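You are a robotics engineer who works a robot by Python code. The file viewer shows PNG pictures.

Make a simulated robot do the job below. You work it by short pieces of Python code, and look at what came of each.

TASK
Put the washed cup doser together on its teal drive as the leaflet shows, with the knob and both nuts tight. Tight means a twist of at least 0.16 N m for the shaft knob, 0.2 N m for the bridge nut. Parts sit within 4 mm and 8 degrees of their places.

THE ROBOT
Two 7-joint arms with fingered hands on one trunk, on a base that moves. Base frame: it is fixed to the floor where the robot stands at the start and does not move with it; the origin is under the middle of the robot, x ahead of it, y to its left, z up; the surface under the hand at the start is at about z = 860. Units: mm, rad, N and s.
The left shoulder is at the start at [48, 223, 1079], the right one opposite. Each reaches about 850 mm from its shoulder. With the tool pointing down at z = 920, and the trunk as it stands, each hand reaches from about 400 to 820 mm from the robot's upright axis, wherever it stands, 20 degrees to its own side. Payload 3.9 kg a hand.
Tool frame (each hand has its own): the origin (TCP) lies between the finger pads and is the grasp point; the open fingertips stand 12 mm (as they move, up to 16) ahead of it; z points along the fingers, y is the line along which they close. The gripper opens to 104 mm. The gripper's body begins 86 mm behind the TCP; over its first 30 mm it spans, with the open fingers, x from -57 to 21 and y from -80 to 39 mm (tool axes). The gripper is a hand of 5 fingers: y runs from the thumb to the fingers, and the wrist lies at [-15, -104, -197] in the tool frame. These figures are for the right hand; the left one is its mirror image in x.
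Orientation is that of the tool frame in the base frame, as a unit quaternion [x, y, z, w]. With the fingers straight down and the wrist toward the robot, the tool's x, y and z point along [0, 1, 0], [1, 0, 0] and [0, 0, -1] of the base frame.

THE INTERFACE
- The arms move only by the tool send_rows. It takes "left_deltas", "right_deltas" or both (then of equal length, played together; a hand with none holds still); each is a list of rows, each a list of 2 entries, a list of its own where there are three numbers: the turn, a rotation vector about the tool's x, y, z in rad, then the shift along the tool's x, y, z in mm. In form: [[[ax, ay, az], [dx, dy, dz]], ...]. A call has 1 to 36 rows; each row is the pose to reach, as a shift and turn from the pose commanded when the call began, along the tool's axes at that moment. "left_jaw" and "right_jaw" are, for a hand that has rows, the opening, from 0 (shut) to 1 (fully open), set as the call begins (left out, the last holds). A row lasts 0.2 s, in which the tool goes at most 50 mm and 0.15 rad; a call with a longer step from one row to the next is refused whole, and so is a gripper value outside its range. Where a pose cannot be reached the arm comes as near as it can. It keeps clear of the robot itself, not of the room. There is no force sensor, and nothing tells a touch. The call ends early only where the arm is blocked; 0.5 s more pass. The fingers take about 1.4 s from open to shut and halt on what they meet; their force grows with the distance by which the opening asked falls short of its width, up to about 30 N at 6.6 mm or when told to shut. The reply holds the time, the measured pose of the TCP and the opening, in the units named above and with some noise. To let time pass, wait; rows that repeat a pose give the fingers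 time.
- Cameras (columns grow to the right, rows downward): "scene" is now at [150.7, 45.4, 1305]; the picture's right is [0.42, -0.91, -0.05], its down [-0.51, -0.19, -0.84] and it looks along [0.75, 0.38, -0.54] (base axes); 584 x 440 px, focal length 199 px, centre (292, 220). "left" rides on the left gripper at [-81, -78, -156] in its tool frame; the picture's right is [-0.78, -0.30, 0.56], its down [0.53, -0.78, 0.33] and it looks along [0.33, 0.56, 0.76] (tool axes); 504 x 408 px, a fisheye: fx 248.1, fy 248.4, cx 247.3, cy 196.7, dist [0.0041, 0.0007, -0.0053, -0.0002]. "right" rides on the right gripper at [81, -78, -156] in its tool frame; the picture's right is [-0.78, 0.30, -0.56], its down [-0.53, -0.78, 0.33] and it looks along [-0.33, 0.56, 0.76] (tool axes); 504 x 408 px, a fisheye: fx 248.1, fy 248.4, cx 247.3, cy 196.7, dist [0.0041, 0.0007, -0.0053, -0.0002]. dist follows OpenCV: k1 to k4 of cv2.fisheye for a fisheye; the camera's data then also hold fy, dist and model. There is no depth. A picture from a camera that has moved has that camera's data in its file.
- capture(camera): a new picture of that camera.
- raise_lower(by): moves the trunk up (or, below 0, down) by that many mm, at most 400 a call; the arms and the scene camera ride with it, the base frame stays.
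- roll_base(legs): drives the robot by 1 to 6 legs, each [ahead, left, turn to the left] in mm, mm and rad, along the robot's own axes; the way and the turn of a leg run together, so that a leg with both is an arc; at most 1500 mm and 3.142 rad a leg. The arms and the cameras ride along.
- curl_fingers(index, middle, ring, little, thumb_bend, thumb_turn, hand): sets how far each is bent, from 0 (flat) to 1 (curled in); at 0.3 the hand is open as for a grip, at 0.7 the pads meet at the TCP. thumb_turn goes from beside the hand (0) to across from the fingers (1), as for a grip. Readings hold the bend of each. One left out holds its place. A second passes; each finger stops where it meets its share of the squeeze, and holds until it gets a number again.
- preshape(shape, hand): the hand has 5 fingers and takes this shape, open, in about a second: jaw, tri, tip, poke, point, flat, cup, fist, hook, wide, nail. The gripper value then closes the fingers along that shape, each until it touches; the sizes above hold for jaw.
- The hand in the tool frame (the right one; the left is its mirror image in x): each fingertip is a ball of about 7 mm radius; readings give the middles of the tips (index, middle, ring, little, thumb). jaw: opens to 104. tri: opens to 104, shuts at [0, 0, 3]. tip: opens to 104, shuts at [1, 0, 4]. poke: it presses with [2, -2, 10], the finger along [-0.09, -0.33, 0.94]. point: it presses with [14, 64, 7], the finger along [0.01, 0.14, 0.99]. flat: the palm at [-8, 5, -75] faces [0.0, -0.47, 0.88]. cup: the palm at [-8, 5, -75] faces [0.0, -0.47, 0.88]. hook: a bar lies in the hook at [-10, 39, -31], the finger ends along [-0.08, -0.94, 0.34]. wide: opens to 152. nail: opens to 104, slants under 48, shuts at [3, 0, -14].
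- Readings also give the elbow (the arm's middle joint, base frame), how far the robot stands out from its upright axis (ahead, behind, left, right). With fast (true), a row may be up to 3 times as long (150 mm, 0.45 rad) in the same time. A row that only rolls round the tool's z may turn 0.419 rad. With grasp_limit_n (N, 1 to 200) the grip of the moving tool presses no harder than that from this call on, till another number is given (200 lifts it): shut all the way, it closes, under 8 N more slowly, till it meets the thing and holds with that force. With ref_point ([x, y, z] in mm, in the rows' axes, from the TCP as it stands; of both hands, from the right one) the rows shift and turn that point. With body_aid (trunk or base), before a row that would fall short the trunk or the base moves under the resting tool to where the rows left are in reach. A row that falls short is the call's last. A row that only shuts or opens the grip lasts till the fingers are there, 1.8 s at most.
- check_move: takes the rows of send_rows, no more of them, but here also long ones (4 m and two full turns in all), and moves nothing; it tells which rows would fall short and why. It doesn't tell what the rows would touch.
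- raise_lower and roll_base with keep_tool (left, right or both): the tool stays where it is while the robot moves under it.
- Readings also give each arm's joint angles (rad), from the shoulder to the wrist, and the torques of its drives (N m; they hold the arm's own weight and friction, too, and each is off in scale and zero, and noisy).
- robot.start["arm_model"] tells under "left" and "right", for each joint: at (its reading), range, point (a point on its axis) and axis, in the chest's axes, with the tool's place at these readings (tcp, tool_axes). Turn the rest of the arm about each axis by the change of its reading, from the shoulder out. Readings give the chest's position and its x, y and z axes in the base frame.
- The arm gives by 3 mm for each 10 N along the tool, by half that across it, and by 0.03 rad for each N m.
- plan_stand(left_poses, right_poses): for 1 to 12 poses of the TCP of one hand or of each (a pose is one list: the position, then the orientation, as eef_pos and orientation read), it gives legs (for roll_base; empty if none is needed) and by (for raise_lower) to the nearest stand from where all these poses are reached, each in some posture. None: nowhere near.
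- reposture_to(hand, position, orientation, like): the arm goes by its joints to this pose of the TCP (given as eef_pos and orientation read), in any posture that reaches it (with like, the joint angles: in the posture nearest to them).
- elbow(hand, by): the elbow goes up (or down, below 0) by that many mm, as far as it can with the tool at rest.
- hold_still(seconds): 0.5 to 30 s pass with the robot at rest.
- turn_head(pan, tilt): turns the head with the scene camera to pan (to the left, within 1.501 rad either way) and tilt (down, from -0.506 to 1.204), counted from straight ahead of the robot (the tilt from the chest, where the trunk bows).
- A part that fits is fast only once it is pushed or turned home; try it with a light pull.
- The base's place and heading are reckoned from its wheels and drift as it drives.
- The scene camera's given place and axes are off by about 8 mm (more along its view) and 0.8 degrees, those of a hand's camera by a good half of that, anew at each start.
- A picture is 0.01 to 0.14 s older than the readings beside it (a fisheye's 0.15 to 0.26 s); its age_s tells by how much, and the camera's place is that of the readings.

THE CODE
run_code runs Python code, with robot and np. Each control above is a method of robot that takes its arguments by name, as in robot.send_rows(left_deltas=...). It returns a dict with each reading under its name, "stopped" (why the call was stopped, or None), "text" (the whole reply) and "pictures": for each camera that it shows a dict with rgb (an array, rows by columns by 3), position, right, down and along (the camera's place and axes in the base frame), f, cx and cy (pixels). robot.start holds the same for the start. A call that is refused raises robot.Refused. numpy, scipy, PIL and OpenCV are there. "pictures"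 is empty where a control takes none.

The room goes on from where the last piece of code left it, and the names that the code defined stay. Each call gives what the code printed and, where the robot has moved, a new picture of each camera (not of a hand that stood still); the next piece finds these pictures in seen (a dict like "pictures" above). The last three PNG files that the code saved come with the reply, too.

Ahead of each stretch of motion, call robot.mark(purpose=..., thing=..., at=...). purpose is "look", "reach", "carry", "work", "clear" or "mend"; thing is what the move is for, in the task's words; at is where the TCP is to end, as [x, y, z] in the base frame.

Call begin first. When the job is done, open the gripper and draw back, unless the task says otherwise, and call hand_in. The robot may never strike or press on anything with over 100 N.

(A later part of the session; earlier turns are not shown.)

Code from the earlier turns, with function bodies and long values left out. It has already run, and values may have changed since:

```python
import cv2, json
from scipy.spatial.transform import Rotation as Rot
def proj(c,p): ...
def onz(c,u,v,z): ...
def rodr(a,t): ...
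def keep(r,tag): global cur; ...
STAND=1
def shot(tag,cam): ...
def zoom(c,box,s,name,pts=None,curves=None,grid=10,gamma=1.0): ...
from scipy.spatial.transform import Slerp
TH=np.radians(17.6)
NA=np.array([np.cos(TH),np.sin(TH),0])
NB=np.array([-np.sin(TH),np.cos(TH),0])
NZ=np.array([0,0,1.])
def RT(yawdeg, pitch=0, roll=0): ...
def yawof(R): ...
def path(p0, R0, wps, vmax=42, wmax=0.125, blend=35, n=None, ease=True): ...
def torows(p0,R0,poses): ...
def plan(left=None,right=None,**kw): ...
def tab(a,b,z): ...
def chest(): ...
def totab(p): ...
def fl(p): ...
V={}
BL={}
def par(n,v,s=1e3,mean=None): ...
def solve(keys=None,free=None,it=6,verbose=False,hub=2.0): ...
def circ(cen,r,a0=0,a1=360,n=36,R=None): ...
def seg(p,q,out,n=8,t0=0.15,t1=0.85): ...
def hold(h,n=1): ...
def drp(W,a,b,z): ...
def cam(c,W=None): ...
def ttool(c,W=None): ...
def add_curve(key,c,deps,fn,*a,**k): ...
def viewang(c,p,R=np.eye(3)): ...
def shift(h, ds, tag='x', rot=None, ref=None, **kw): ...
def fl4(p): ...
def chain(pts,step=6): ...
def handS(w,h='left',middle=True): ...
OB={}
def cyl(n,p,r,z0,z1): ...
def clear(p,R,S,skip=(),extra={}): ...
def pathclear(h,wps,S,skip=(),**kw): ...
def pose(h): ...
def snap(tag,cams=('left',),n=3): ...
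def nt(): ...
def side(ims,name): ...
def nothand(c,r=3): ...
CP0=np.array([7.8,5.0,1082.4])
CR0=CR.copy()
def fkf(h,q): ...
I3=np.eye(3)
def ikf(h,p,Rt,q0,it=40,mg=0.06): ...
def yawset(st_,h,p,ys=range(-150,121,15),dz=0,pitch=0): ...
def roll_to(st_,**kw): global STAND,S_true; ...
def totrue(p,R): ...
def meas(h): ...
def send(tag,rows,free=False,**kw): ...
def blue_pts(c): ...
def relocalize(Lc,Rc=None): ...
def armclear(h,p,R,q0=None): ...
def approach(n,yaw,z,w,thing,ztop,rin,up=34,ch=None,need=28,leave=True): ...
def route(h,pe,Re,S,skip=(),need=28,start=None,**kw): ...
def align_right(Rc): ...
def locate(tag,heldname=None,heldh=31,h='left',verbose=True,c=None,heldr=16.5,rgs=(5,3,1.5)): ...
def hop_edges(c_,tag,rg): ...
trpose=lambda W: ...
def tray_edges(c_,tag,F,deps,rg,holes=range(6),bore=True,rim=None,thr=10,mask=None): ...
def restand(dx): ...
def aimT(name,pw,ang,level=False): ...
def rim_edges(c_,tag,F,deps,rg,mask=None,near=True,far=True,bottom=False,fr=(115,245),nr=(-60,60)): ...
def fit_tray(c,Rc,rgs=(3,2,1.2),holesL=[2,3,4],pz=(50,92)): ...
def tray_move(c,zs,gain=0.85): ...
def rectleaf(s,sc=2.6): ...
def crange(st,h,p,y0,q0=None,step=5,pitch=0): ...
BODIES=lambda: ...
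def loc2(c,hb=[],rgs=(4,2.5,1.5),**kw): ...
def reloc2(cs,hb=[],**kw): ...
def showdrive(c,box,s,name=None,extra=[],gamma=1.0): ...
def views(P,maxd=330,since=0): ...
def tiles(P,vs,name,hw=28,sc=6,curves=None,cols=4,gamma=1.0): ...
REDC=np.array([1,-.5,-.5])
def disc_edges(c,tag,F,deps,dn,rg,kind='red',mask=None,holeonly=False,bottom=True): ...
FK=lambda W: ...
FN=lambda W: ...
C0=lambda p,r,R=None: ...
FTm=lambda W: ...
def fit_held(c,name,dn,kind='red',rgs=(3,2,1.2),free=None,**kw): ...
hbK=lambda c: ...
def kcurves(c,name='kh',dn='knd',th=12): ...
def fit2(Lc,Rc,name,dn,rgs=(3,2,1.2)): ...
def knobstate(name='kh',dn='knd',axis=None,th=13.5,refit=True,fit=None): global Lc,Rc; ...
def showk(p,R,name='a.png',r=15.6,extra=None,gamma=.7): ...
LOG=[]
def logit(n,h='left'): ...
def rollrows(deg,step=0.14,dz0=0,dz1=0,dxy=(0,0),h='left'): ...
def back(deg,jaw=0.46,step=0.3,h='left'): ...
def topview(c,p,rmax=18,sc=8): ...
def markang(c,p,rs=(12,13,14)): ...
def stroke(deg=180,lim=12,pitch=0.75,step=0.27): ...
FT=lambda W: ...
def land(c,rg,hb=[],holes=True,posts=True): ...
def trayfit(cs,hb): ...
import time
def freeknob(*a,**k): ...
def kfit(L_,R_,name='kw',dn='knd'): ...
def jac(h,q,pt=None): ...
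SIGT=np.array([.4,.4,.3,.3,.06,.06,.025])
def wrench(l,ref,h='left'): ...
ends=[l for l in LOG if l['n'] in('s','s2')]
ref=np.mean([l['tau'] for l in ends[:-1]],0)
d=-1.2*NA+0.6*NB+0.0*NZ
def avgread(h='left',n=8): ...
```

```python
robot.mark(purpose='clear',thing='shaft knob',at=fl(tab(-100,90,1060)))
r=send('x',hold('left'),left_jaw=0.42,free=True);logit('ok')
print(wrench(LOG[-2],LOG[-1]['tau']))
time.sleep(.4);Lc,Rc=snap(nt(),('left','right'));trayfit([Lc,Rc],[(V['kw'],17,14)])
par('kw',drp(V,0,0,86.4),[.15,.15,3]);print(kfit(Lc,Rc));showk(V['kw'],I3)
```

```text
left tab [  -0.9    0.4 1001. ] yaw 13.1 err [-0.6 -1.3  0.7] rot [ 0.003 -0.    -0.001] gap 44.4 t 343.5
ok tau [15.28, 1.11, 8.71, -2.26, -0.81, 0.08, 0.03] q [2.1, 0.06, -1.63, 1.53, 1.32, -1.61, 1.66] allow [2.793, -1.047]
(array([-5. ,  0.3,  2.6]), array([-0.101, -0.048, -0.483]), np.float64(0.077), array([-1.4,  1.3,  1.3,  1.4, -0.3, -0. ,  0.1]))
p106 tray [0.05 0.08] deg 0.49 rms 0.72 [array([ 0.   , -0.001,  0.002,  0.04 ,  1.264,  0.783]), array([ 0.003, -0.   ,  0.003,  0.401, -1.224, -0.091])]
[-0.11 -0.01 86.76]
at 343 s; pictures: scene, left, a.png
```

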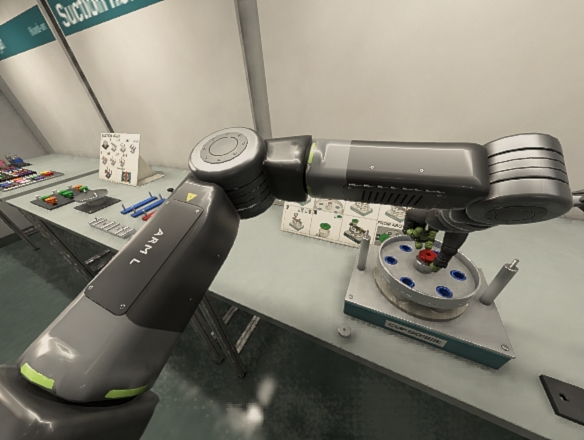

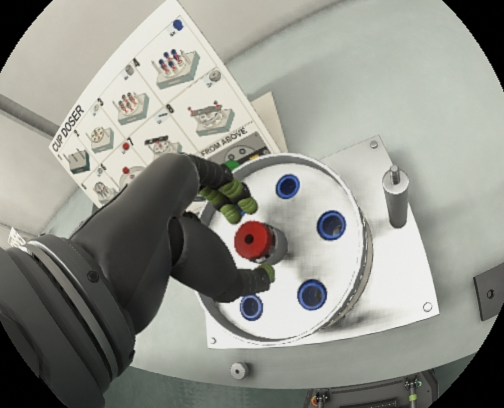

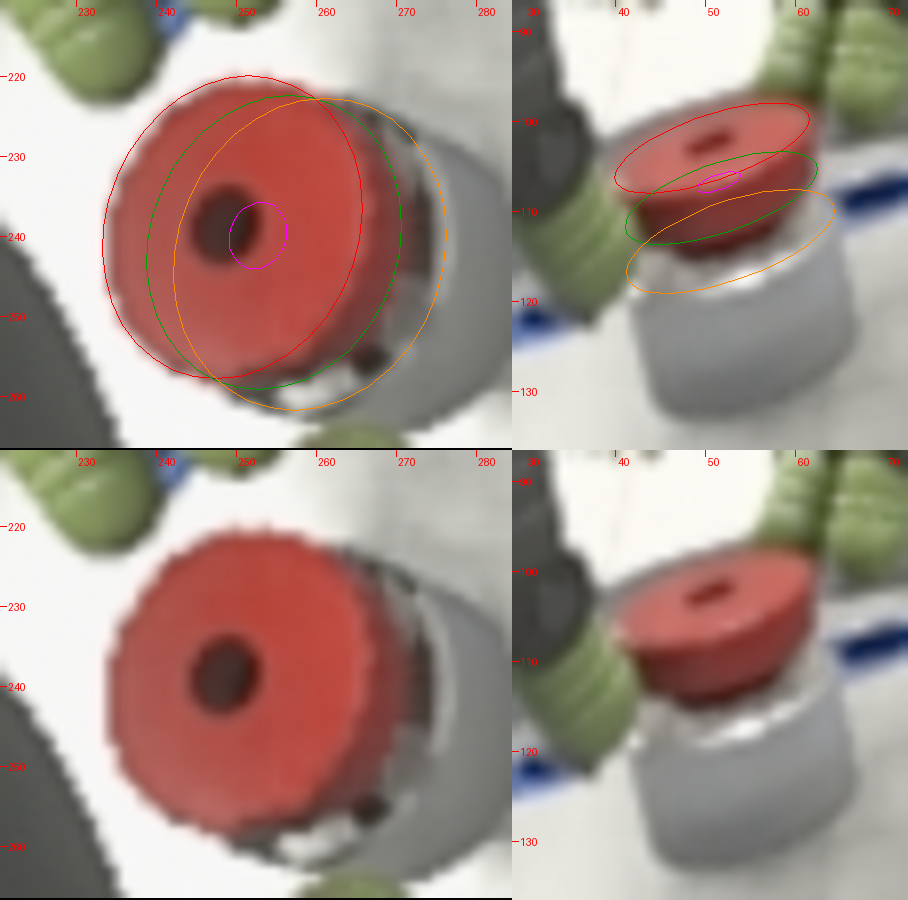

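```python
Rc2=snap(nt(),('right',),n=8);loc2(Rc2,hb=[(V['kw'],17,14)])
cc=cam(Rc2);u,v=proj(cc,drp(V,0,0,76))
i1=zoom(Rc2,(u-17,v-15,u+17,v+19),15,None,gamma=.6)
i2=zoom(Rc2,(u-17,v-15,u+17,v+19),15,None,gamma=.6,curves=[proj(cc,C0(drp(V,0,0,z),r_))+[.5,0] for z,r_ in((86.7,15.6),(78,16),(71.7,10),(71.7,17),(50.4,17))])
side([i1,i2],'a.png')
zoom(Rc2,(105,265,385,400),3,'b.png',grid=20)
```

```text
p107 right e [ 0.003 -0.     0.003  0.356 -1.303 -0.053] sd [0.34 0.35 0.48] n 138 rms 0.97 true-cmd [ 0.2 -0.8 -0.2]
at 343 s; pictures: a.png, b.png
```

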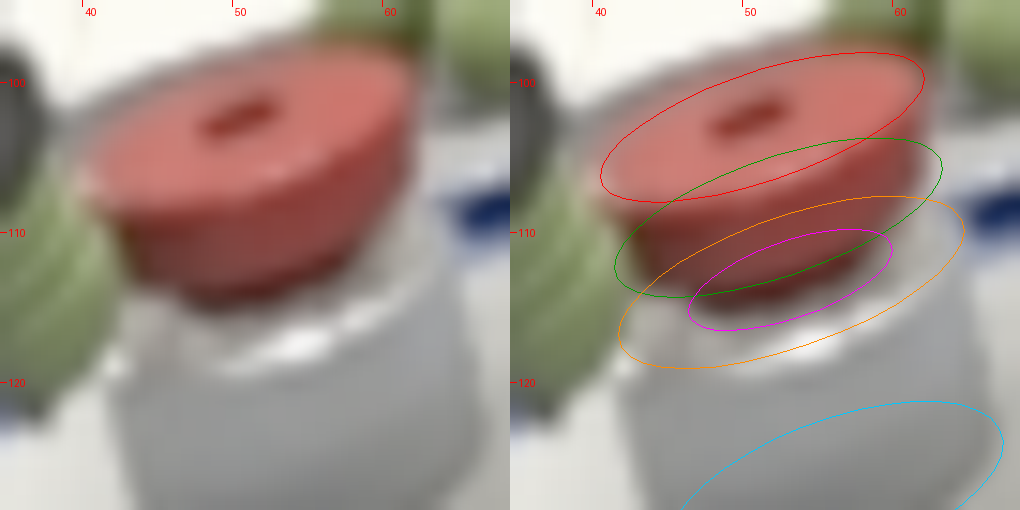

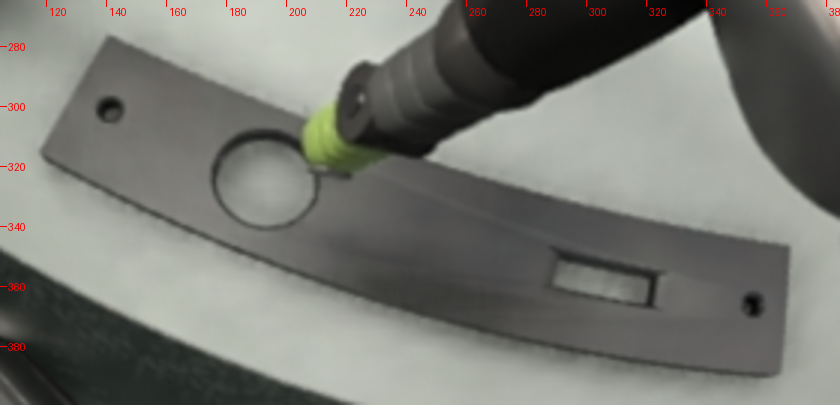

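```python
cyl('knob',drp(V,0,0,0),17,980,1001)
cc=cam(Rc2)
for nm,uv in dict(c1=(141,276.5),c2=(118.5,315),c3=(367.5,346),c4=(364,388),h1=(141.3,300.5),h2=(355.5,365.5),big=(193,323.5),s1=(290,347.5),s2=(325,355),s3=(324,367),s4=(287.5,360)).items():
    print(nm,totab(onz(cc,*uv,866)).round(1))
vb=views(tab(-108,-265,866),420);print([(v[0],v[1],v[2],v[3]) for v in vb][:60])
```

```text
c1 [ -81.6 -190.2  866. ]
c2 [-132.8 -190.3  866. ]
c3 [ -81.6 -457.4  866. ]
c4 [-133.  -456.8  866. ]
h1 [-106.8 -204.2  866. ]
h2 [-107.5 -442.7  866. ]
big [-107.3 -262.9  866. ]
s1 [-100.8 -363.7  866. ]
s2 [-100.8 -403.7  866. ]
s3 [-114.5 -404.5  866. ]
s4 [-114.8 -363.8  866. ]
[(257, 'p95', 'right', 73), (258, 'p100', 'right', 73), (258, 'p101', 'right', 73), (258, 'p102', 'right', 73), (258, 'p104', 'right', 73), (258, 'p97', 'right', 73), (258, 'p98', 'right', 73), (258, 'p99', 'right', 73), (259, 'p103', 'right', 73), (259, 'p105', 'right', 73), (259, 'p106', 'right', 73), (259, 'p107', 'right', 73), (259, 'p86', 'right', 73), (259, 'p89', 'right', 73), (259, 'p90', 'right', 73), (259, 'p91', 'right', 73), (259, 'p92', 'right', 73), (259, 'p93', 'right', 73), (259, 'p94', 'right', 73), (262, 'p13', 'right', 70), (262, 'p15', 'right', 70), (262, 'p23', 'right', 70), (262, 'p37', 'right', 70), (262, 'p45', 'right', 70), (262, 'p50', 'right', 71), (262, 'p58', 'right', 71), (262, 'p59', 'right', 71), (262, 'p6', 'right', 70), (262, 'p61', 'right', 71), (262, 'p64', 'right', 71), (262, 'p66', 'right', 71), (262, 'p7', 'right', 70), (263, 'p12', 'right', 70), (263, 'p14', 'right', 70), (263, 'p2', 'right', 70), (263, 'p22', 'right', 70), (263, 'p24', 'right', 70), (263, 'p27', 'right', 71), (263, 'p28', 'right', 71), (263, 'p29', 'right', 70), (263, 'p32', 'right', 71), (263, 'p32',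 'right', 71), (263, 'p34', 'right', 71), (263, 'p39', 'right', 70), (263, 'p43', 'right', 71), (263, 'p48', 'right', 70), (263, 'p53', 'right', 71), (263, 'p55', 'right', 71), (263, 'p8', 'right', 70), (263, 'p9', 'right', 70), (264, 'p10', 'right', 70), (295, 'p45', 'left', 54), (316, 'p34', 'left', 49), (318, 'p33', 'left', 49), (327, 'p32', 'left', 51), (337, 'p9', 'left', 43), (338, 'p55', 'left', 48), (340, 'p54', 'left', 48), (341, 'p70', 'right', 46), (341, 'p70', 'right', 46)]
at 343 s; pictures: none, as the robot has not moved
```

```python
par('br',np.r_[tab(-107.2,-323.6,866),TH],[5,5,4,.05]);par('brd',[25.6,133.5,117.6,3.6,60,19,-60,20,7,6],[2,3,2,1,2,2,2,2,2,2])  # hw, hl, holes, hole r, big y, big r, slot y, slot hl, slot hw, thickness
FB=lambda W:(W['br'][:3],rodr(NZ,W['br'][3]))
def bridge_edges(c,tag,F,deps,rg,mask=None,inner=True,pol=+1,ends=True,thr=10):
    p,R=F(V);v=R.T@(cam(c)['position']-p);d=V['brd'];E=[np.zeros((0,2))];mk=nothand(c,2) if mask is None else mask;dp=deps+['brd']
    def L(f):
        def g(W):
            p,R=F(W);X,Y=f(W['brd']);return X@R.T+p,Y@R.T+p
        return g
    for s in(1,-1):
        low=v[0]*s>d[0]
        E.append(add_curve((tag,'side',s),c,dp,L(lambda d,s=s,low=low:seg(np.array([s*d[0],-d[1],-d[9]*low]),np.array([s*d[0],d[1],-d[9]*low]),[s,0,0],40,.03,.97)),pol,rg,mask=mk,neff=8,thr=thr))
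        low=v[1]*s>d[1]
        if ends:E.append(add_curve((tag,'end',s),c,dp,L(lambda d,s=s,low=low:seg(np.array([-d[0],s*d[1],-d[9]*low]),np.array([d[0],s*d[1],-d[9]*low]),[0,s,0],12)),pol,rg,mask=mk,neff=4,thr=thr))
        hv=v[:2]-[0,s*d[2]];a=np.degrees(np.arctan2(hv[1],hv[0]))
        E.append(add_curve((tag,'eh',s),c,dp,L(lambda d,s=s,a=a:circ(np.array([0,s*d[2],0]),d[3],a+70,a+290,14)),+1,min(rg,2),neff=4,thr=8,mask=mask))
    if inner:
        hv=v[:2]-[0,d[4]];a=np.degrees(np.arctan2(hv[1],hv[0]))
        E.append(add_curve((tag,'bn'),c,dp,L(lambda d,a=a:circ(np.array([0,d[4],0]),d[5],a-65,a+65,16)),-1,rg,mask=mk,neff=5,thr=thr))
        E.append(add_curve((tag,'bf'),c,dp,L(lambda d,a=a:circ(np.array([0,d[4],-d[9]]),d[5],a+125,a+235,14)),-1,rg,mask=mk,neff=5,thr=thr))
        for s in(1,-1):
            low=v[0]*s<d[8]
            if abs(v[0])/v[2]*d[9]<1.4*d[8]:
                E.append(add_curve((tag,'ss',s),c,dp,L(lambda d,s=s,low=low:seg(np.array([s*d[8],d[6]-d[7],-d[9]*low]),np.array([s*d[8],d[6]+d[7],-d[9]*low]),[s,0,0],10,.25,.75)),-1,rg,mask=mk,neff=3,thr=thr))
                low=(v[1]-d[6])*s<d[7]
                E.append(add_curve((tag,'se',s),c,dp,L(lambda d,s=s,low=low:seg(np.array([-d[8],d[6]+s*d[7],-d[9]*low]),np.array([d[8],d[6]+s*d[7],-d[9]*low]),[0,s,0],5,.35,.65)),-1,rg,mask=mk,neff=2,thr=thr))
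    return np.vstack(E)
def bridge_curves(F):
    p,R=F(V);d=V['brd'];T=lambda X:np.array(X)@R.T+p
    def rect(hx,y0,y1,z):
        cs=np.array([(hx,y0,z),(hx,y1,z),(-hx,y1,z),(-hx,y0,z),(hx,y0,z)]);return T([cs[i]+(cs[i+1]-cs[i])*t for i in range(4) for t in np.linspace(0,1,20)])
    return [rect(d[0],-d[1],d[1],0),T(C0(np.array([0,d[2],0]),d[3])),T(C0(np.array([0,-d[2],0]),d[3])),T(C0(np.array([0,d[4],0]),d[5])),rect(d[8],d[6]-d[7],d[6]+d[7],0),rect(d[0],-d[1],d[1],-d[9])]
def softhand(c):
    # the bridge is dark too: mask by the hand's fixed outline in the picture
    return HM[c['cam']]
def polymask(pts,shape=(408,504),grow=3):
    m=np.zeros(shape,np.uint8)
    for P in pts:cv2.fillPoly(m,[np.array(P,np.int32)],1)
    yy,xx=np.mgrid[:shape[0],:shape[1]];m|=(np.hypot(xx-247.3,yy-196.7)>268).astype(np.uint8)
    m=cv2.dilate(m,np.ones((2*grow+1,2*grow+1),np.uint8))==0
    return lambda uv:m[np.clip(np.nan_to_num(uv[:,1]).round().astype(int),0,shape[0]-1),np.clip(np.nan_to_num(uv[:,0]).round().astype(int),0,shape[1]-1)]
HM={'right':polymask([[(203,305),(215,298),(224,284),(252,258),(262,235),(290,208),(248,180),(250,165),(312,135),(345,135),(450,215),(504,215),(504,408),(395,408),(385,340),(360,320),(342,262),(285,298),(246,319),(222,327),(205,320)]]),
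    'left':polymask([[(0,245),(70,232),(165,150),(200,152),(258,190),(258,225),(235,250),(278,265),(278,298),(215,305),(172,278),(135,335),(130,408),(0,408)]])}
BS=[Rc2,shot('p6','right'),shot('p85','right'),shot('p45','left'),shot('p34','left'),shot('p55','left'),shot('p93','left'),shot('p96','left')]
with np.errstate(all='ignore'): loc2(shot('p96','left'),hb=[(V['kw'],17,14)])
for rg in(4,2.5,1.3):
    for s in BS:s['EB']=bridge_edges(s,'B'+s['tag']+s['cam'],FB,['br'],rg,mask=HM[s['cam']])
    ks=[k for k in BL if k[0] in['B'+s['tag']+s['cam'] for s in BS]];sd=solve(keys=ks,free=['br','brd'],it=3,verbose=True)
print(totab(V['br'][:3]),np.degrees(V['br'][3]-TH),V['brd'].round(2),sd)
for s in BS:
    f=np.concatenate([BL[k][1](V) for k in ks if k[0]=='B'+s['tag']+s['cam']]);print(s['tag'],s['cam'],len(f),np.sqrt(np.mean(f**2)).round(2))
def showbr(s,F,name,sc=3,m=12):
    cvs=[proj(cam(s),x) for x in bridge_curves(F)];a=np.vstack(cvs);lo=np.maximum(a.min(0)-m,0);hi=np.minimum(a.max(0)+m,[504,408]);return zoom(s,(*lo,*hi),sc,name,curves=cvs,grid=20,gamma=.75)
showbr(Rc2,FB,'a.png',4);showbr(BS[2],FB,'b.png',5);showbr(BS[3],FB,'c.png',5);
```

```text
p96 left e [ 0.     0.001  0.02   2.546 -0.938  0.083] sd [0.13 0.13 0.22] n 145 rms 0.62 true-cmd [ 0.1 -0.5  2. ]
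rms 0.7241096582131382 1127
rms 0.6910469337010438 1125
rms 0.6587130954457604 1106
[-108.912 -323.155  868.756] -0.284341493878637 [ 26.18 133.14 118.24   4.55  59.98  16.77 -59.69  19.11   5.96   7.98] {'br': array([0.059, 0.105, 0.142, 0.   ]), 'brd': array([0.054, 0.133, 0.145, 0.084, 0.132, 0.082, 0.178, 0.165, 0.106, 0.232])}
p107 right 176 0.5
p6 right 136 0.47
p85 right 90 0.77
p45 left 87 0.67
p34 left 129 0.72
p55 left 139 0.67
p93 left 174 0.98
p96 left 175 1.13
at 343 s; pictures: a.png, b.png, c.png
```

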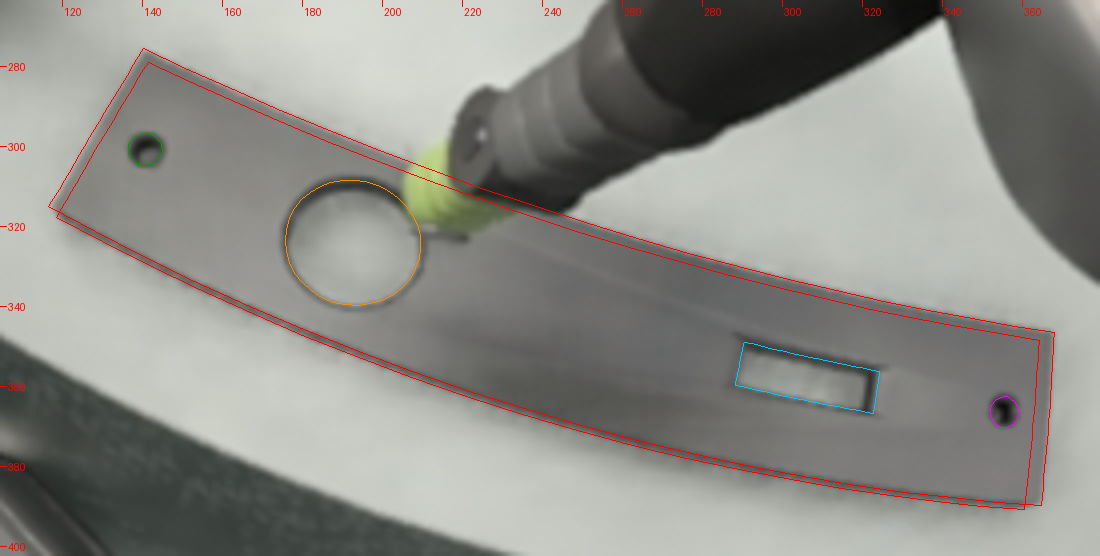

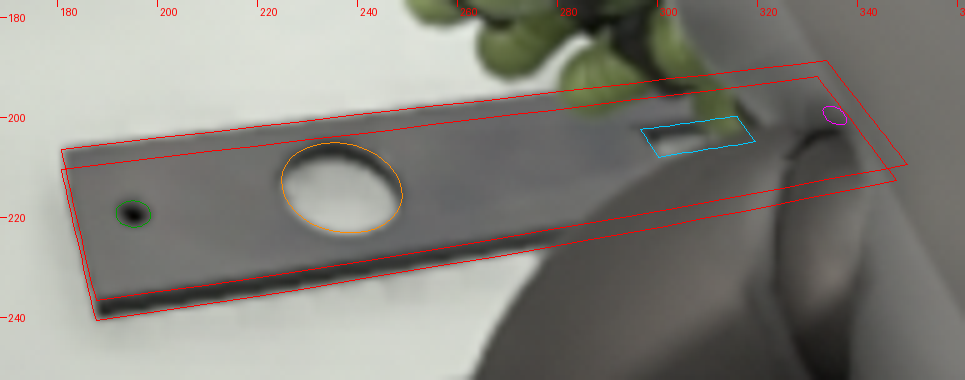

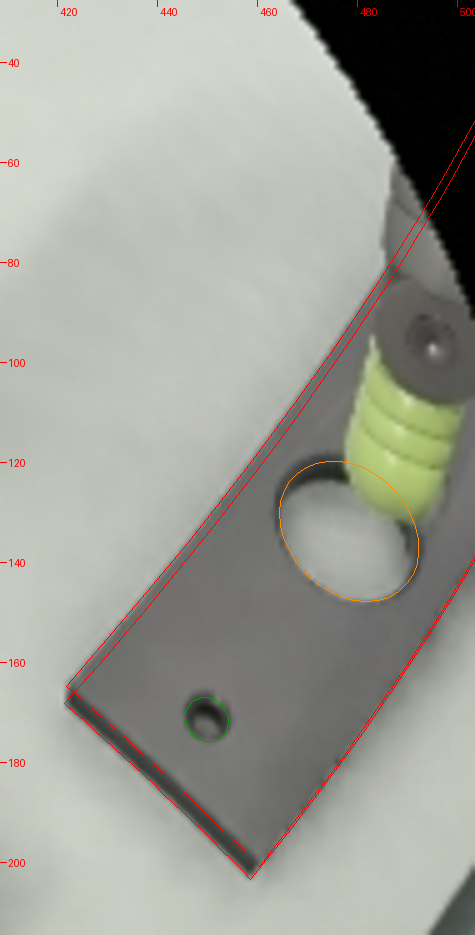

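```python
def curstand():
    x,y,hd=cur['robot x, y, heading'];S=V['s%d'%STAND];p=totab(rodr(NZ,S[2])@[x,y,0]+[S[0],S[1],0]);return (p[0],p[1],np.degrees(hd+S[2]-TH))
st=curstand();print(st)
PR=tab(0,-117.7,1035);PL=tab(0,117.7,1035)
for y0 in(0,20,40):print('right nut1',y0,crange(st,'right',tab(-140,123,873),y0))
print('right postR',crange(st,'right',PR,0));print('left postR',crange(st,'left',PR,-50));print('left postL',crange(st,'left',PL,-20))
for s2 in [(-500,90,-20),(-490,110,-25),(-470,130,-30),(-450,160,-35),(-420,220,-40),(-380,330,-35)]:
    print(s2,'postR',crange(s2,'left',PR,-60),'postL',crange(s2,'left',PL,-50))
```

```text
(np.float64(-512.8198421695175), np.float64(62.91136061349729), np.float64(0.6774963465001189))
right nut1 0 ([-260, 80], [1.77, 0.12, -1.65, 2.12, -2.14, 1.75, -1.16])
right nut1 20 ([-240, 80], [1.79, 0.25, -1.67, 2.19, -2.2, 1.5, -1.48])
right nut1 40 ([-220, 80], [1.8, 0.36, -1.69, 2.2, -2.17, 1.22, -1.85])
right postR ([-125, 40], [2.04, 0.86, -1.48, 1.93, -1.82, 1.51, -2.06])
left postR ([-110, 10], [1.98, -0.07, -1.44, 1.2, 1.52, -1.18, 0.45])
left postL ([-155, 110], [2.07, 0.55, -1.54, 1.8, 1.41, -1.32, 0.95])
(-500, 90, -20) postR ([-155, 60], [2.0, 0.36, -1.49, 1.53, 1.52, -1.19, 0.54]) postL ([-205, 110], [2.08, 1.06, -1.5, 2.03, 1.62, -1.27, 0.51])
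(-490, 110, -25) postR ([-165, 65], [2.01, 0.42, -1.51, 1.59, 1.5, -1.21, 0.63]) postL ([-225, 105], [2.11, 1.13, -1.5, 2.11, 1.59, -1.31, 0.61])
(-470, 130, -30) postR ([-175, 70], [2.04, 0.48, -1.52, 1.67, 1.46, -1.24, 0.74]) postL ([-240, 95], [2.15, 1.19, -1.49, 2.22, 1.58, -1.37, 0.73])
(-450, 160, -35) postR ([-180, 65], [2.05, 0.5, -1.54, 1.71, 1.43, -1.28, 0.84]) postL ([-250, 90], [2.18, 1.2, -1.48, 2.3, 1.57, -1.43, 0.88])
(-420, 220, -40) postR ([-180, 55], [2.06, 0.41, -1.55, 1.65, 1.4, -1.31, 0.94]) postL ([-260, 85], [2.19, 1.08, -1.48, 2.33, 1.53, -1.49, 1.11])
(-380, 330, -35) postR ([-130, -15], [2.02, -0.08, -1.53, 1.1, 1.39, -1.26, 0.81]) postL ([-230, 90], [2.14, 0.57, -1.51, 2.07, 1.42, -1.46, 1.28])
at 343 s; pictures: none, as the robot has not moved
```

```python
q_far=np.array([1.6,.6,-1.2,1.7,1.1,-1.4,.7])
T_={'nut2':tab(452,608,873),'hop':tab(429,523,985),'hopup':tab(429,523,1080),'yel':tab(331,523,928),'lid':tab(428,358,882)}
for s2 in [(-380,330,-35),(-380,300,-40),(-380,280,-45),(-380,260,-40),(-380,250,-35),(-375,230,-35),(-380,300,-50),(-380,220,-30)]:
    print(s2,'postR',(crange(s2,'left',PR,-70) or [None])[0],{k:yawset(s2,'left',p,ys=range(-90,61,10)) for k,p in T_.items()})
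```

```text
(-380, 330, -35) postR [-130, -15] {'nut2': (-40, 60, 11), 'hop': (-60, 60, 13), 'hopup': (-50, 60, 12), 'yel': (-90, 60, 16), 'lid': (-70, 60, 14)}
(-380, 300, -40) postR [-155, 15] {'nut2': (-40, 60, 11), 'hop': (-60, 60, 13), 'hopup': (-50, 60, 12), 'yel': (-90, 60, 16), 'lid': (-80, 60, 15)}
(-380, 280, -45) postR [-175, 35] {'nut2': (-30, 60, 10), 'hop': (-60, 60, 13), 'hopup': (-50, 60, 12), 'yel': (-90, 60, 16), 'lid': (-90, 60, 16)}
(-380, 260, -40) postR [-175, 35] {'nut2': (-30, 60, 10), 'hop': (-50, 60, 12), 'hopup': (-40, 60, 11), 'yel': (-90, 60, 16), 'lid': (-80, 60, 15)}
(-380, 250, -35) postR [-170, 25] {'nut2': (-20, 60, 9), 'hop': (-50, 60, 12), 'hopup': (-30, 60, 10), 'yel': (-90, 60, 16), 'lid': (-70, 60, 14)}
(-375, 230, -35) postR [-180, 35] {'nut2': (-20, 60, 9), 'hop': (-50, 60, 12), 'hopup': (-30, 60, 10), 'yel': (-90, 60, 16), 'lid': (-70, 60, 14)}
(-380, 300, -50) postR [-180, 40] {'nut2': (-40, 60, 11), 'hop': (-70, 60, 14), 'hopup': (-50, 60, 12), 'yel': (-90, 60, 16), 'lid': (-90, 60, 16)}
(-380, 220, -30) postR [-170, 25] {'nut2': (-10, 60, 8), 'hop': (-40, 60, 11), 'hopup': (-20, 60, 9), 'yel': (-90, 60, 16), 'lid': (-60, 60, 13)}
at 343 s; pictures: none, as the robot has not moved
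```

```python
def armclear_st(st,h,p,R,q0):
    Rb=rodr(NZ,TH+np.radians(st[2]));cp=tab(st[0],st[1],0)+Rb@CP0;cr=Rb@CR0
    q,e,pts=ikf(h,cr.T@(p-cp),cr.T@R,q0,150,0.03);P_=(cr@pts.T).T+cp
    S=np.array(chain([(*P_[1],60),(*P_[3],55),(*P_[5],45)],25));c_=clear(np.zeros(3),I3,S)
    return '%.0f%s e%.3f'%(c_[0],c_[1][:4],e),totab(P_[3]).round().tolist(),q.round(1).tolist()
qB=np.array([2.1,0.2,-1.7,1.6,1.35,-1.3,1.3])
for s2 in [(-380,330,-35),(-380,300,-45),(-380,280,-45),(-380,270,-42)]:
    print(s2,'postR',(crange(s2,'left',PR,-70) or [None])[0],'postL',(crange(s2,'left',PL,-70) or [None])[0])
    for k,p,y in[('nut2',T_['nut2'],-10),('hop',T_['hop'],-20),('hopup',T_['hopup'],-20),('yel',T_['yel'],0),('yel',T_['yel'],-90),('lid',T_['lid'],-35),('lid',T_['lid'],-55)]:
        print('   ',k,y,armclear_st(s2,'left',p,RT(y),qB),'hand %.0f %s'%clear(p,RT(y),handS(30),skip=['nut2','hop','hop2','hop3','yel','lid','lidk']))
```

```text
(-380, 330, -35) postR [-130, -15] postL [-230, 90]
    nut2 -10 ('76hop e0.001', [52.0, 682.0, 1096.0], [2.0, 1.3, -2.0, 0.9, 1.7, -0.8, 0.0]) hand 14 wall
    hop -20 ('132leaf e0.000', [56.0, 672.0, 1123.0], [2.1, 1.2, -1.8, 1.1, 1.6, -1.1, 0.1]) hand 38 wall
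    hopup -20 ('143wall e0.001', [66.0, 643.0, 1158.0], [2.2, 1.1, -1.7, 0.9, 1.5, -1.3, -0.0]) hand 38 wall
    yel 0 ('85leaf e0.000', [1.0, 737.0, 1087.0], [2.2, 1.5, -1.9, 1.7, 1.1, -1.2, 0.8]) hand -7 leaflet
    yel -90 ('111hop e0.000', [49.0, 685.0, 1099.0], [1.9, 1.3, -1.7, 1.0, 2.2, -1.5, -1.3]) hand 32 rack
    lid -35 ('15leaf e0.000', [98.0, 595.0, 1101.0], [1.8, 1.0, -1.8, 1.0, 1.7, -0.8, 0.0]) hand -2 leafsup
    lid -55 ('35leaf e0.000', [104.0, 576.0, 1089.0], [1.8, 0.9, -1.7, 0.8, 2.0, -1.0, -0.6]) hand 21 leafsup
(-380, 300, -45) postR [-165, 30] postL [-270, 80]
    nut2 -10 ('76hop e0.000', [49.0, 654.0, 1070.0], [2.2, 1.6, -2.1, 0.9, 1.6, -0.9, -0.1]) hand 14 wall
    hop -20 ('128leaf e0.000', [58.0, 645.0, 1085.0], [2.3, 1.6, -1.8, 1.1, 1.4, -1.3, -0.0]) hand 38 wall
    hopup -20 ('143wall e0.000', [79.0, 614.0, 1123.0], [2.4, 1.4, -1.7, 1.0, 1.3, -1.5, -0.1]) hand 38 wall
    yel 0 ('85leaf e0.000', [-10.0, 698.0, 1025.0], [2.3, 1.9, -1.8, 1.8, 1.1, -1.4, 0.6]) hand -7 leaflet
    yel -90 ('111hop e0.001', [48.0, 655.0, 1075.0], [2.1, 1.6, -1.8, 1.0, 2.1, -1.6, -1.3]) hand 32 rack
    lid -35 ('14leaf e0.000', [96.0, 593.0, 1095.0], [2.0, 1.4, -1.9, 1.2, 1.6, -0.9, 0.0]) hand -2 leafsup
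    lid -55 ('35leaf e0.001', [104.0, 577.0, 1094.0], [1.9, 1.3, -1.9, 1.0, 2.0, -1.0, -0.6]) hand 21 leafsup
(-380, 280, -45) postR [-175, 35] postL [-270, 80]
    nut2 -10 ('76hop e0.000', [49.0, 635.0, 1070.0], [2.2, 1.6, -2.1, 0.9, 1.6, -0.9, -0.2]) hand 14 wall
    hop -20 ('125leaf e0.000', [55.0, 628.0, 1083.0], [2.3, 1.6, -1.8, 1.1, 1.4, -1.3, -0.1]) hand 38 wall
    hopup -20 ('143wall e0.000', [77.0, 597.0, 1122.0], [2.4, 1.4, -1.6, 0.9, 1.3, -1.5, -0.2]) hand 38 wall
    yel 0 ('85leaf e0.000', [-18.0, 682.0, 1019.0], [2.3, 1.9, -1.8, 1.7, 1.1, -1.4, 0.6]) hand -7 leaflet
    yel -90 ('111hop e0.000', [47.0, 636.0, 1075.0], [2.2, 1.6, -1.8, 0.9, 2.1, -1.7, -1.4]) hand 32 rack
    lid -35 ('12leaf e0.001', [89.0, 583.0, 1093.0], [2.0, 1.4, -2.0, 1.2, 1.7, -0.9, -0.0]) hand -2 leafsup
    lid -55 ('31leaf e0.000', [100.0, 566.0, 1093.0], [1.9, 1.3, -1.9, 1.0, 2.0, -1.0, -0.6]) hand 21 leafsup
(-380, 270, -42) postR [-175, 35] postL [-270, 80]
    nut2 -10 ('76hop e0.000', [49.0, 627.0, 1083.0], [2.2, 1.5, -2.1, 0.8, 1.8, -0.9, -0.2]) hand 14 wall
    hop -20 ('125leaf e0.000', [50.0, 625.0, 1095.0], [2.3, 1.5, -1.8, 1.1, 1.5, -1.2, -0.1]) hand 38 wall
    hopup -20 ('143wall e0.000', [70.0, 593.0, 1133.0], [2.4, 1.4, -1.7, 0.9, 1.4, -1.5, -0.2]) hand 38 wall
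    yel 0 ('85leaf e0.000', [-23.0, 683.0, 1032.0], [2.3, 1.9, -1.8, 1.7, 1.1, -1.3, 0.6]) hand -7 leaflet
    yel -90 ('111hop e0.002', [45.0, 631.0, 1085.0], [2.1, 1.5, -1.8, 0.9, 2.1, -1.6, -1.4]) hand 32 rack
    lid -35 ('10leaf e0.001', [86.0, 577.0, 1097.0], [2.0, 1.3, -1.9, 1.2, 1.7, -0.9, -0.1]) hand -2 leafsup
    lid -55 ('28leaf e0.000', [97.0, 558.0, 1094.0], [1.9, 1.3, -1.9, 1.0, 2.1, -1.0, -0.7]) hand 21 leafsup
at 343 s; pictures: none, as the robot has not moved
```

```python
pb,Rb_0=FB(V);OB['bridge']=('b',pb-[0,0,4],Rb_0,np.array([26,133,4]))
GB=pb+Rb_0@[0,-2.2,0];YB=np.degrees(V['br'][3]-TH)
wR=[(np.r_[GB[:2],935],RT(YB,3,6)),(np.r_[GB[:2],897],RT(YB))]
YN=13;n1=V['n1'].copy();pL,RL_=pose('left')
wL=[(pL+[0,0,32],RL_),(tab(-70,40,1045),RT(YN)),(tab(-140,115,1010),RT(YN)),(np.r_[n1[:2],940],RT(YN)),(np.r_[n1[:2],900],RT(YN))]
pathclear('left',wL,handS(29.5),skip=['knob','hub','stud','shaft']);pathclear('right',wR,handS(45,'right'))
print(clear(np.r_[n1[:2],873],RT(YN),handS(26),skip=['nut1']))
rows=plan(left=wL,right=wR);print(len(rows['left_deltas']),robot.check_move(**rows)['text'][:300])
```

```text
clear 30 49 49 44 38 42 53 16 -1drive -5drive
clear 80 71 63 54 34 24
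(np.float64(-10.76623483905955), 'drive')
10 every row is in reach
left fingertips at the last pose, as now bent (base frame): [[388.0, 316.0, 896.0], [379.0, 332.0, 896.0], [340.0, 328.0, 957.0], [333.0, 336.0, 963.0], [334.0, 293.0, 897.0]]
right fingertips at the last pose, as now bent (base frame): [[576.0, -85.0, 894.0], [582.0, -101.0, 8
at 343 s; pictures: scene
```

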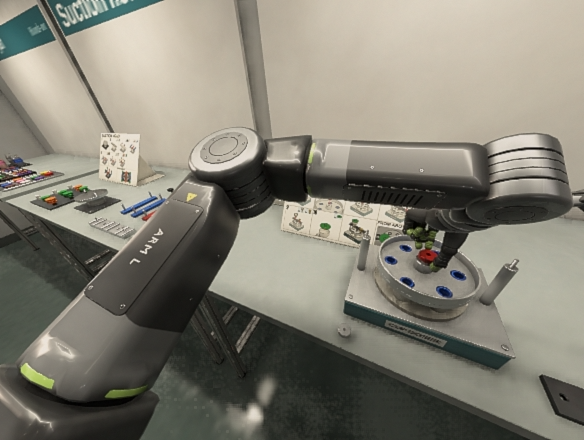

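```python
for y in range(-105,106,15):
    print(y,['%.0f %s'%clear(np.r_[n1[:2],z],RT(y),handS(25),skip=['nut1']) for z in(873,900)])
```

```text
-105 ['3 drive', '25 drive']
-90 ['2 drive', '22 drive']
-75 ['-1 drive', '13 drive']
-60 ['-3 drive', '6 drive']
-45 ['-7 drive', '-0 drive']
-30 ['-13 drive', '-3 drive']
-15 ['-15 drive', '-5 drive']
0 ['-14 drive', '-4 drive']
15 ['-10 drive', '-2 drive']
30 ['-8 drive', '-1 drive']
45 ['-1 drive', '2 drive']
60 ['9 drive', '10 drive']
75 ['18 drive', '18 drive']
90 ['25 drive', '25 drive']
105 ['17 drive', '21 drive']
at 343 s; pictures: none, as the robot has not moved
```

```python
YN=77
wL=[(pL+[0,0,35],RL_),(tab(-70,45,1050),RT(32)),(tab(-142,115,1015),RT(58)),(np.r_[n1[:2],950],RT(YN)),(np.r_[n1[:2],900],RT(YN))]
pathclear('left',wL,handS(28),skip=['knob','hub','stud','shaft'])
def soften(ps,p0,R0,slow=2):
    ps=list(ps)
    for i in range(slow):
        a=ps[-2] if len(ps)>1 else(p0,R0);b=ps[-1]
        ps.insert(-1,(a[0]+(b[0]-a[0])*0.6,Slerp([0,1],Rot.from_matrix([a[1],b[1]]))(0.6).as_matrix()))
    return ps
def both(wL,wR,slow=2,SL=None,SR=None,**kw):
    D={'left':wL,'right':wR};n=max(len(path(*pose(h),w,**kw)) for h,w in D.items())
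    PS={h:soften(path(*pose(h),w,n=n,**kw),*pose(h),slow) for h,w in D.items()}
    SL=handS(28) if SL is None else SL;SR=handS(40,'right') if SR is None else SR;ds=[]
    for (p,R),(q,Q) in zip(PS['left'],PS['right']):
        X=SL[:,:3]@R.T+p;Y=SR[:,:3]@Q.T+q;ds.append(round((np.linalg.norm(X[:,None]-Y[None],axis=2)-SL[:,3][:,None]-SR[:,3][None]).min()))
    rows={h+'_deltas':torows(*pose(h),PS[h]) for h in D};ck=robot.check_move(**rows)['text'];print('apart',ds,ck[:200].split('\n')[0])
    assert 'every row is in reach' in ck,ck
    return rows
rows=both(wL,wR)
print([armclear('left',*w_)[0] for w_ in wL])
```

```text
clear 31 50 54 54 51 49 54 69 69 48 27 20 17
apart [168, 172, 174, 179, 185, 194, 205, 216, 217, 206, 195, 187, 186, 185, 184] every row is in reach
[(np.float64(184.55596366860277), 'postLs'), (np.float64(222.84910207747942), 'postLs'), (np.float64(217.2695049815606), 'rim11'), (np.float64(144.4941612159697), 'rim11'), (np.float64(102.646098676034), 'rim11')]
at 343 s; pictures: scene
```

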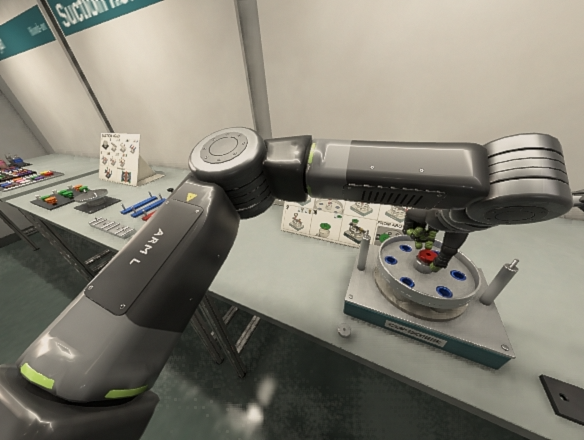

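```python
robot.mark(purpose='reach',thing='bridge (right hand), bridge nut (left hand)',at=fl(np.r_[GB[:2],872]))
r=robot.preshape(shape='tri',hand='right');keep(r,'x')
r=send('x',rows,free=True,right_jaw=0.7);logit('hb','right')
time.sleep(.4);Lc,Rc=snap(nt(),('left','right'));print(cur['right_fingertips'])
par('br2',V['br'],[4,4,1.5,.03]);FB2=lambda W:(W['br2'][:3],rodr(NZ,W['br2'][3]))
zoom(Rc,(0,0,504,408),2,'a.png',curves=[proj(cam(Rc),x) for x in bridge_curves(FB)],grid=20)
zoom(Lc,(150,130,400,380),4,'b.png',curves=[proj(cam(Lc),C0(V['n1'],12.1))],grid=20)
```

```text
left tab [-139.   123.6  901.4] yaw 77.0 err [0.7 0.7 1.4] rot [ 0.002  0.004 -0.   ] gap 44.4 t 348.6
right tab [-109.5 -325.8  896.7] yaw -0.3 err [-0.6 -0.4 -0.3] rot [ 0.002 -0.002 -0.   ] gap 71.6 t 348.6
hb tau [2.79, 0.32, 4.7, -1.61, -0.39, -0.57, 0.15] q [1.77, 1.7, -1.56, 2.26, -1.91, 1.1, -2.48] allow [5.76, -0.175]
[[9.4, 42.6, 3.8], [-8.9, 43.9, 3.7], [-24.5, -7.3, -54.7], [-37.4, -7.7, -62.1], [-0.1, -43.8, 2.9]]
at 349 s; pictures: scene, right, left, a.png, b.png
```

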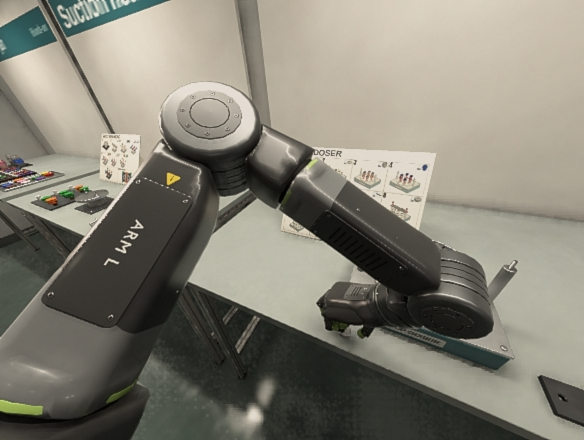

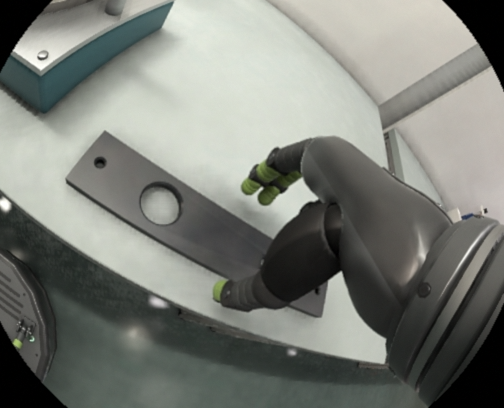

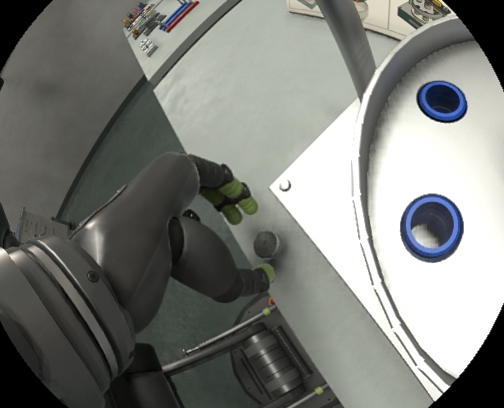

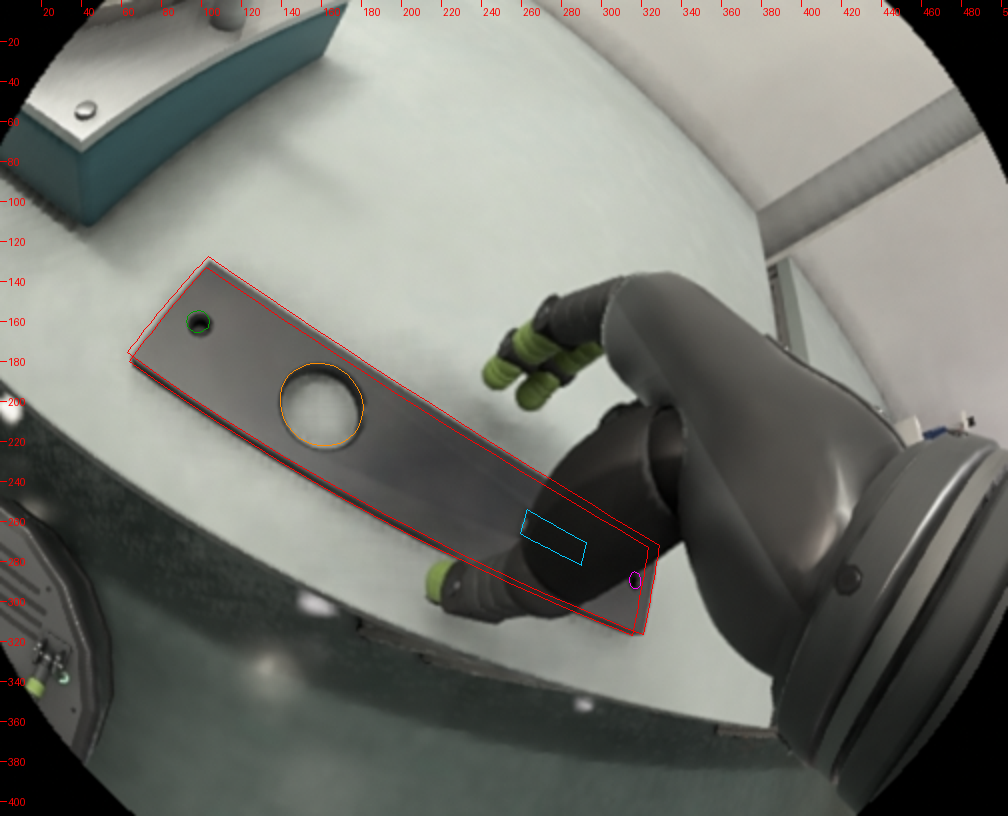

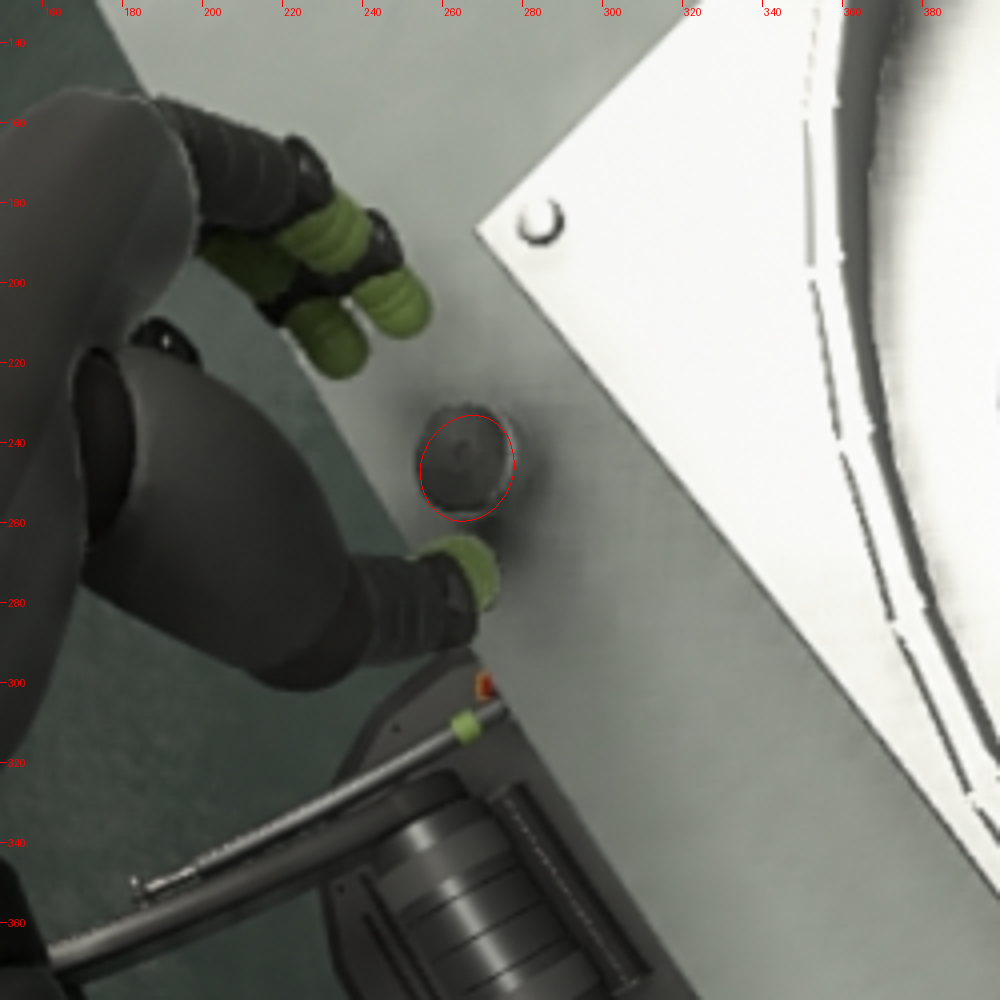

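```python
HM['right']=polymask([[(210,285),(220,276),(240,279),(258,268),(266,240),(292,210),(240,195),(240,180),(268,150),(312,135),(345,135),(450,215),(504,215),(504,408),(395,408),(385,340),(360,320),(342,266),(312,290),(285,306),(246,312),(222,306),(211,300)]],grow=2)
for rg in(4,2.5,1.3):
    E=bridge_edges(Rc,'Bh',FB2,['br2'],rg,mask=HM['right']);ks=[k for k in BL if k[0]=='Bh'];sd=solve(keys=ks,free=['br2'],it=3,verbose=True)
print(totab(V['br2'][:3]),np.degrees(V['br2'][3]-TH),sd,totab(ttool(Rc)[0]),yawof(ttool(Rc)[1]))
for k in ks:f=BL[k][1](V);print(k[1:],len(f),f.mean().round(2),end='; ')
showbr(Rc,FB2,'a.png',3)
par('tmp',V['n1'],[4,4,.3])
for rg in(4,2.5,1.2):
    a=viewang(Lc,V['tmp']);E=add_curve(('tmpn',),Lc,['tmp'],lambda W:circ(W['tmp'],12.2,a+70,a+290,36),+1,rg,thr=5,neff=8);solve(keys=[('tmpn',)],free=['tmp'],it=3,verbose=True)
print(totab(V['tmp']),totab(ttool(Lc)[0]),totab(pose('left')[0]))
u,v=proj(cam(Lc),V['tmp']);zoom(Lc,(u-25,v-25,u+25,v+25),12,'b.png',curves=[proj(cam(Lc),C0(V['tmp'],12.2)),proj(cam(Lc),C0(V['tmp'],3.1))],gamma=.6)
```

```text
rms 0.48801393761420525 127
rms 0.5199398667076536 127
rms 0.3932097930394044 122
[-109.157 -324.414  867.591] -0.22951150137740028 {'br2': array([0.1  , 0.093, 0.185, 0.001])} [-109.497 -325.782  896.707] -0.29979428424680177
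('side', 1) 26 0.05; ('end', 1) 12 0.29; ('eh', 1) 14 -0.76; ('side', -1) 27 -0.17; ('end', -1) 10 -0.09; ('eh', -1) 3 0.97; ('bn',) 16 0.04; ('bf',) 14 0.13; rms 0.4456222488115147 36
rms 0.4773608102642741 36
rms 0.4781130055274315 36
[-139.516  126.044  872.993] [-138.959  123.555  901.447] [-139.521  123.06   900.362]
at 349 s; pictures: a.png, b.png
```

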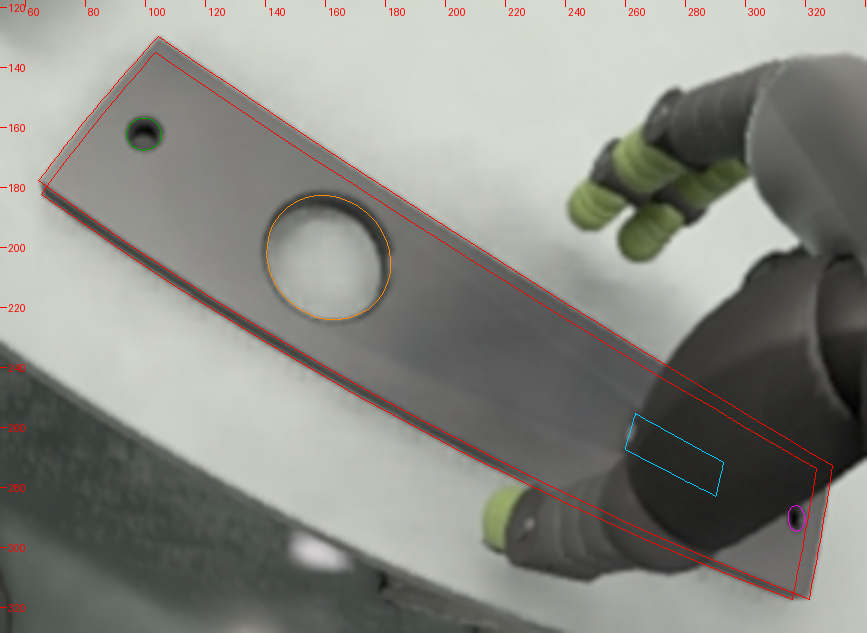

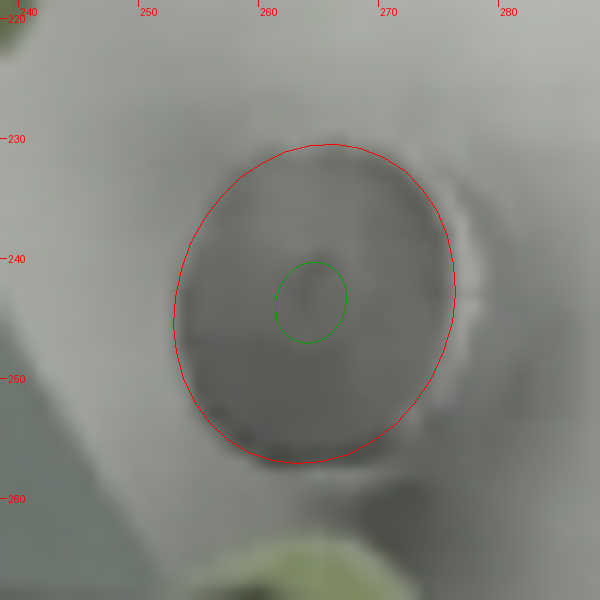

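```python
def shift2(dL,dR,**kw):
    rows={}
    for h,ds in(('left',dL),('right',dR)):
        p,R=pose(h);rows[h+'_deltas']=[[[0,0,0],fl4(R.T@np.array(d,float))] for d in ds]
    return send('x',rows,**kw)
dl=-0.3*NA+2.7*NB+(873.0-pose('left')[0][2]-0.3)*NZ
dr=0.2*NA-0.9*NB+(869.3-pose('right')[0][2])*NZ
prof=lambda d:[d*[.7,.7,.3],d*[1,1,.62],d*[1,1,.88],d]
shift2(prof(dl),prof(dr),left_jaw=0.36,right_jaw=0.63);logit('db','right');print(cur['right_fingertips'],cur['left_fingertips'])
time.sleep(.3);Lc,Rc=snap(nt(),('left','right'))
side([zoom(Rc,(190,160,310,320),5,None,gamma=.7),zoom(Lc,(205,180,305,300),5,None,gamma=.7)],'a.png')
```

```text
left tab [-141.5  125.9  872.1] yaw 77.0 err [-1.7  0.2 -0.6] rot [0.001 0.003 0.   ] gap 37.5 t 350.1
right tab [-109.7 -325.5  871.6] yaw -0.3 err [-0.9  0.8  2.3] rot [ 0.002 -0.005 -0.   ] gap 65.3 t 350.1
db tau [1.93, 0.02, 3.49, -1.38, -0.11, -0.25, 0.2] q [1.72, 1.7, -1.6, 2.26, -1.98, 1.03, -2.45] allow [5.76, -0.349]
[[9.3, 39.7, 3.6], [-8.7, 38.9, 4.6], [-24.5, -7.3, -54.7], [-36.3, -8.8, -62.1], [-0.1, -41.3, 2.8]] [[-9.4, 25.2, 4.2], [9.0, 24.7, 4.2], [25.4, -6.2, -55.6], [36.3, -8.0, -62.1], [-0.2, -26.1, 2.5]]
at 350 s; pictures: scene, right, left, a.png
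```

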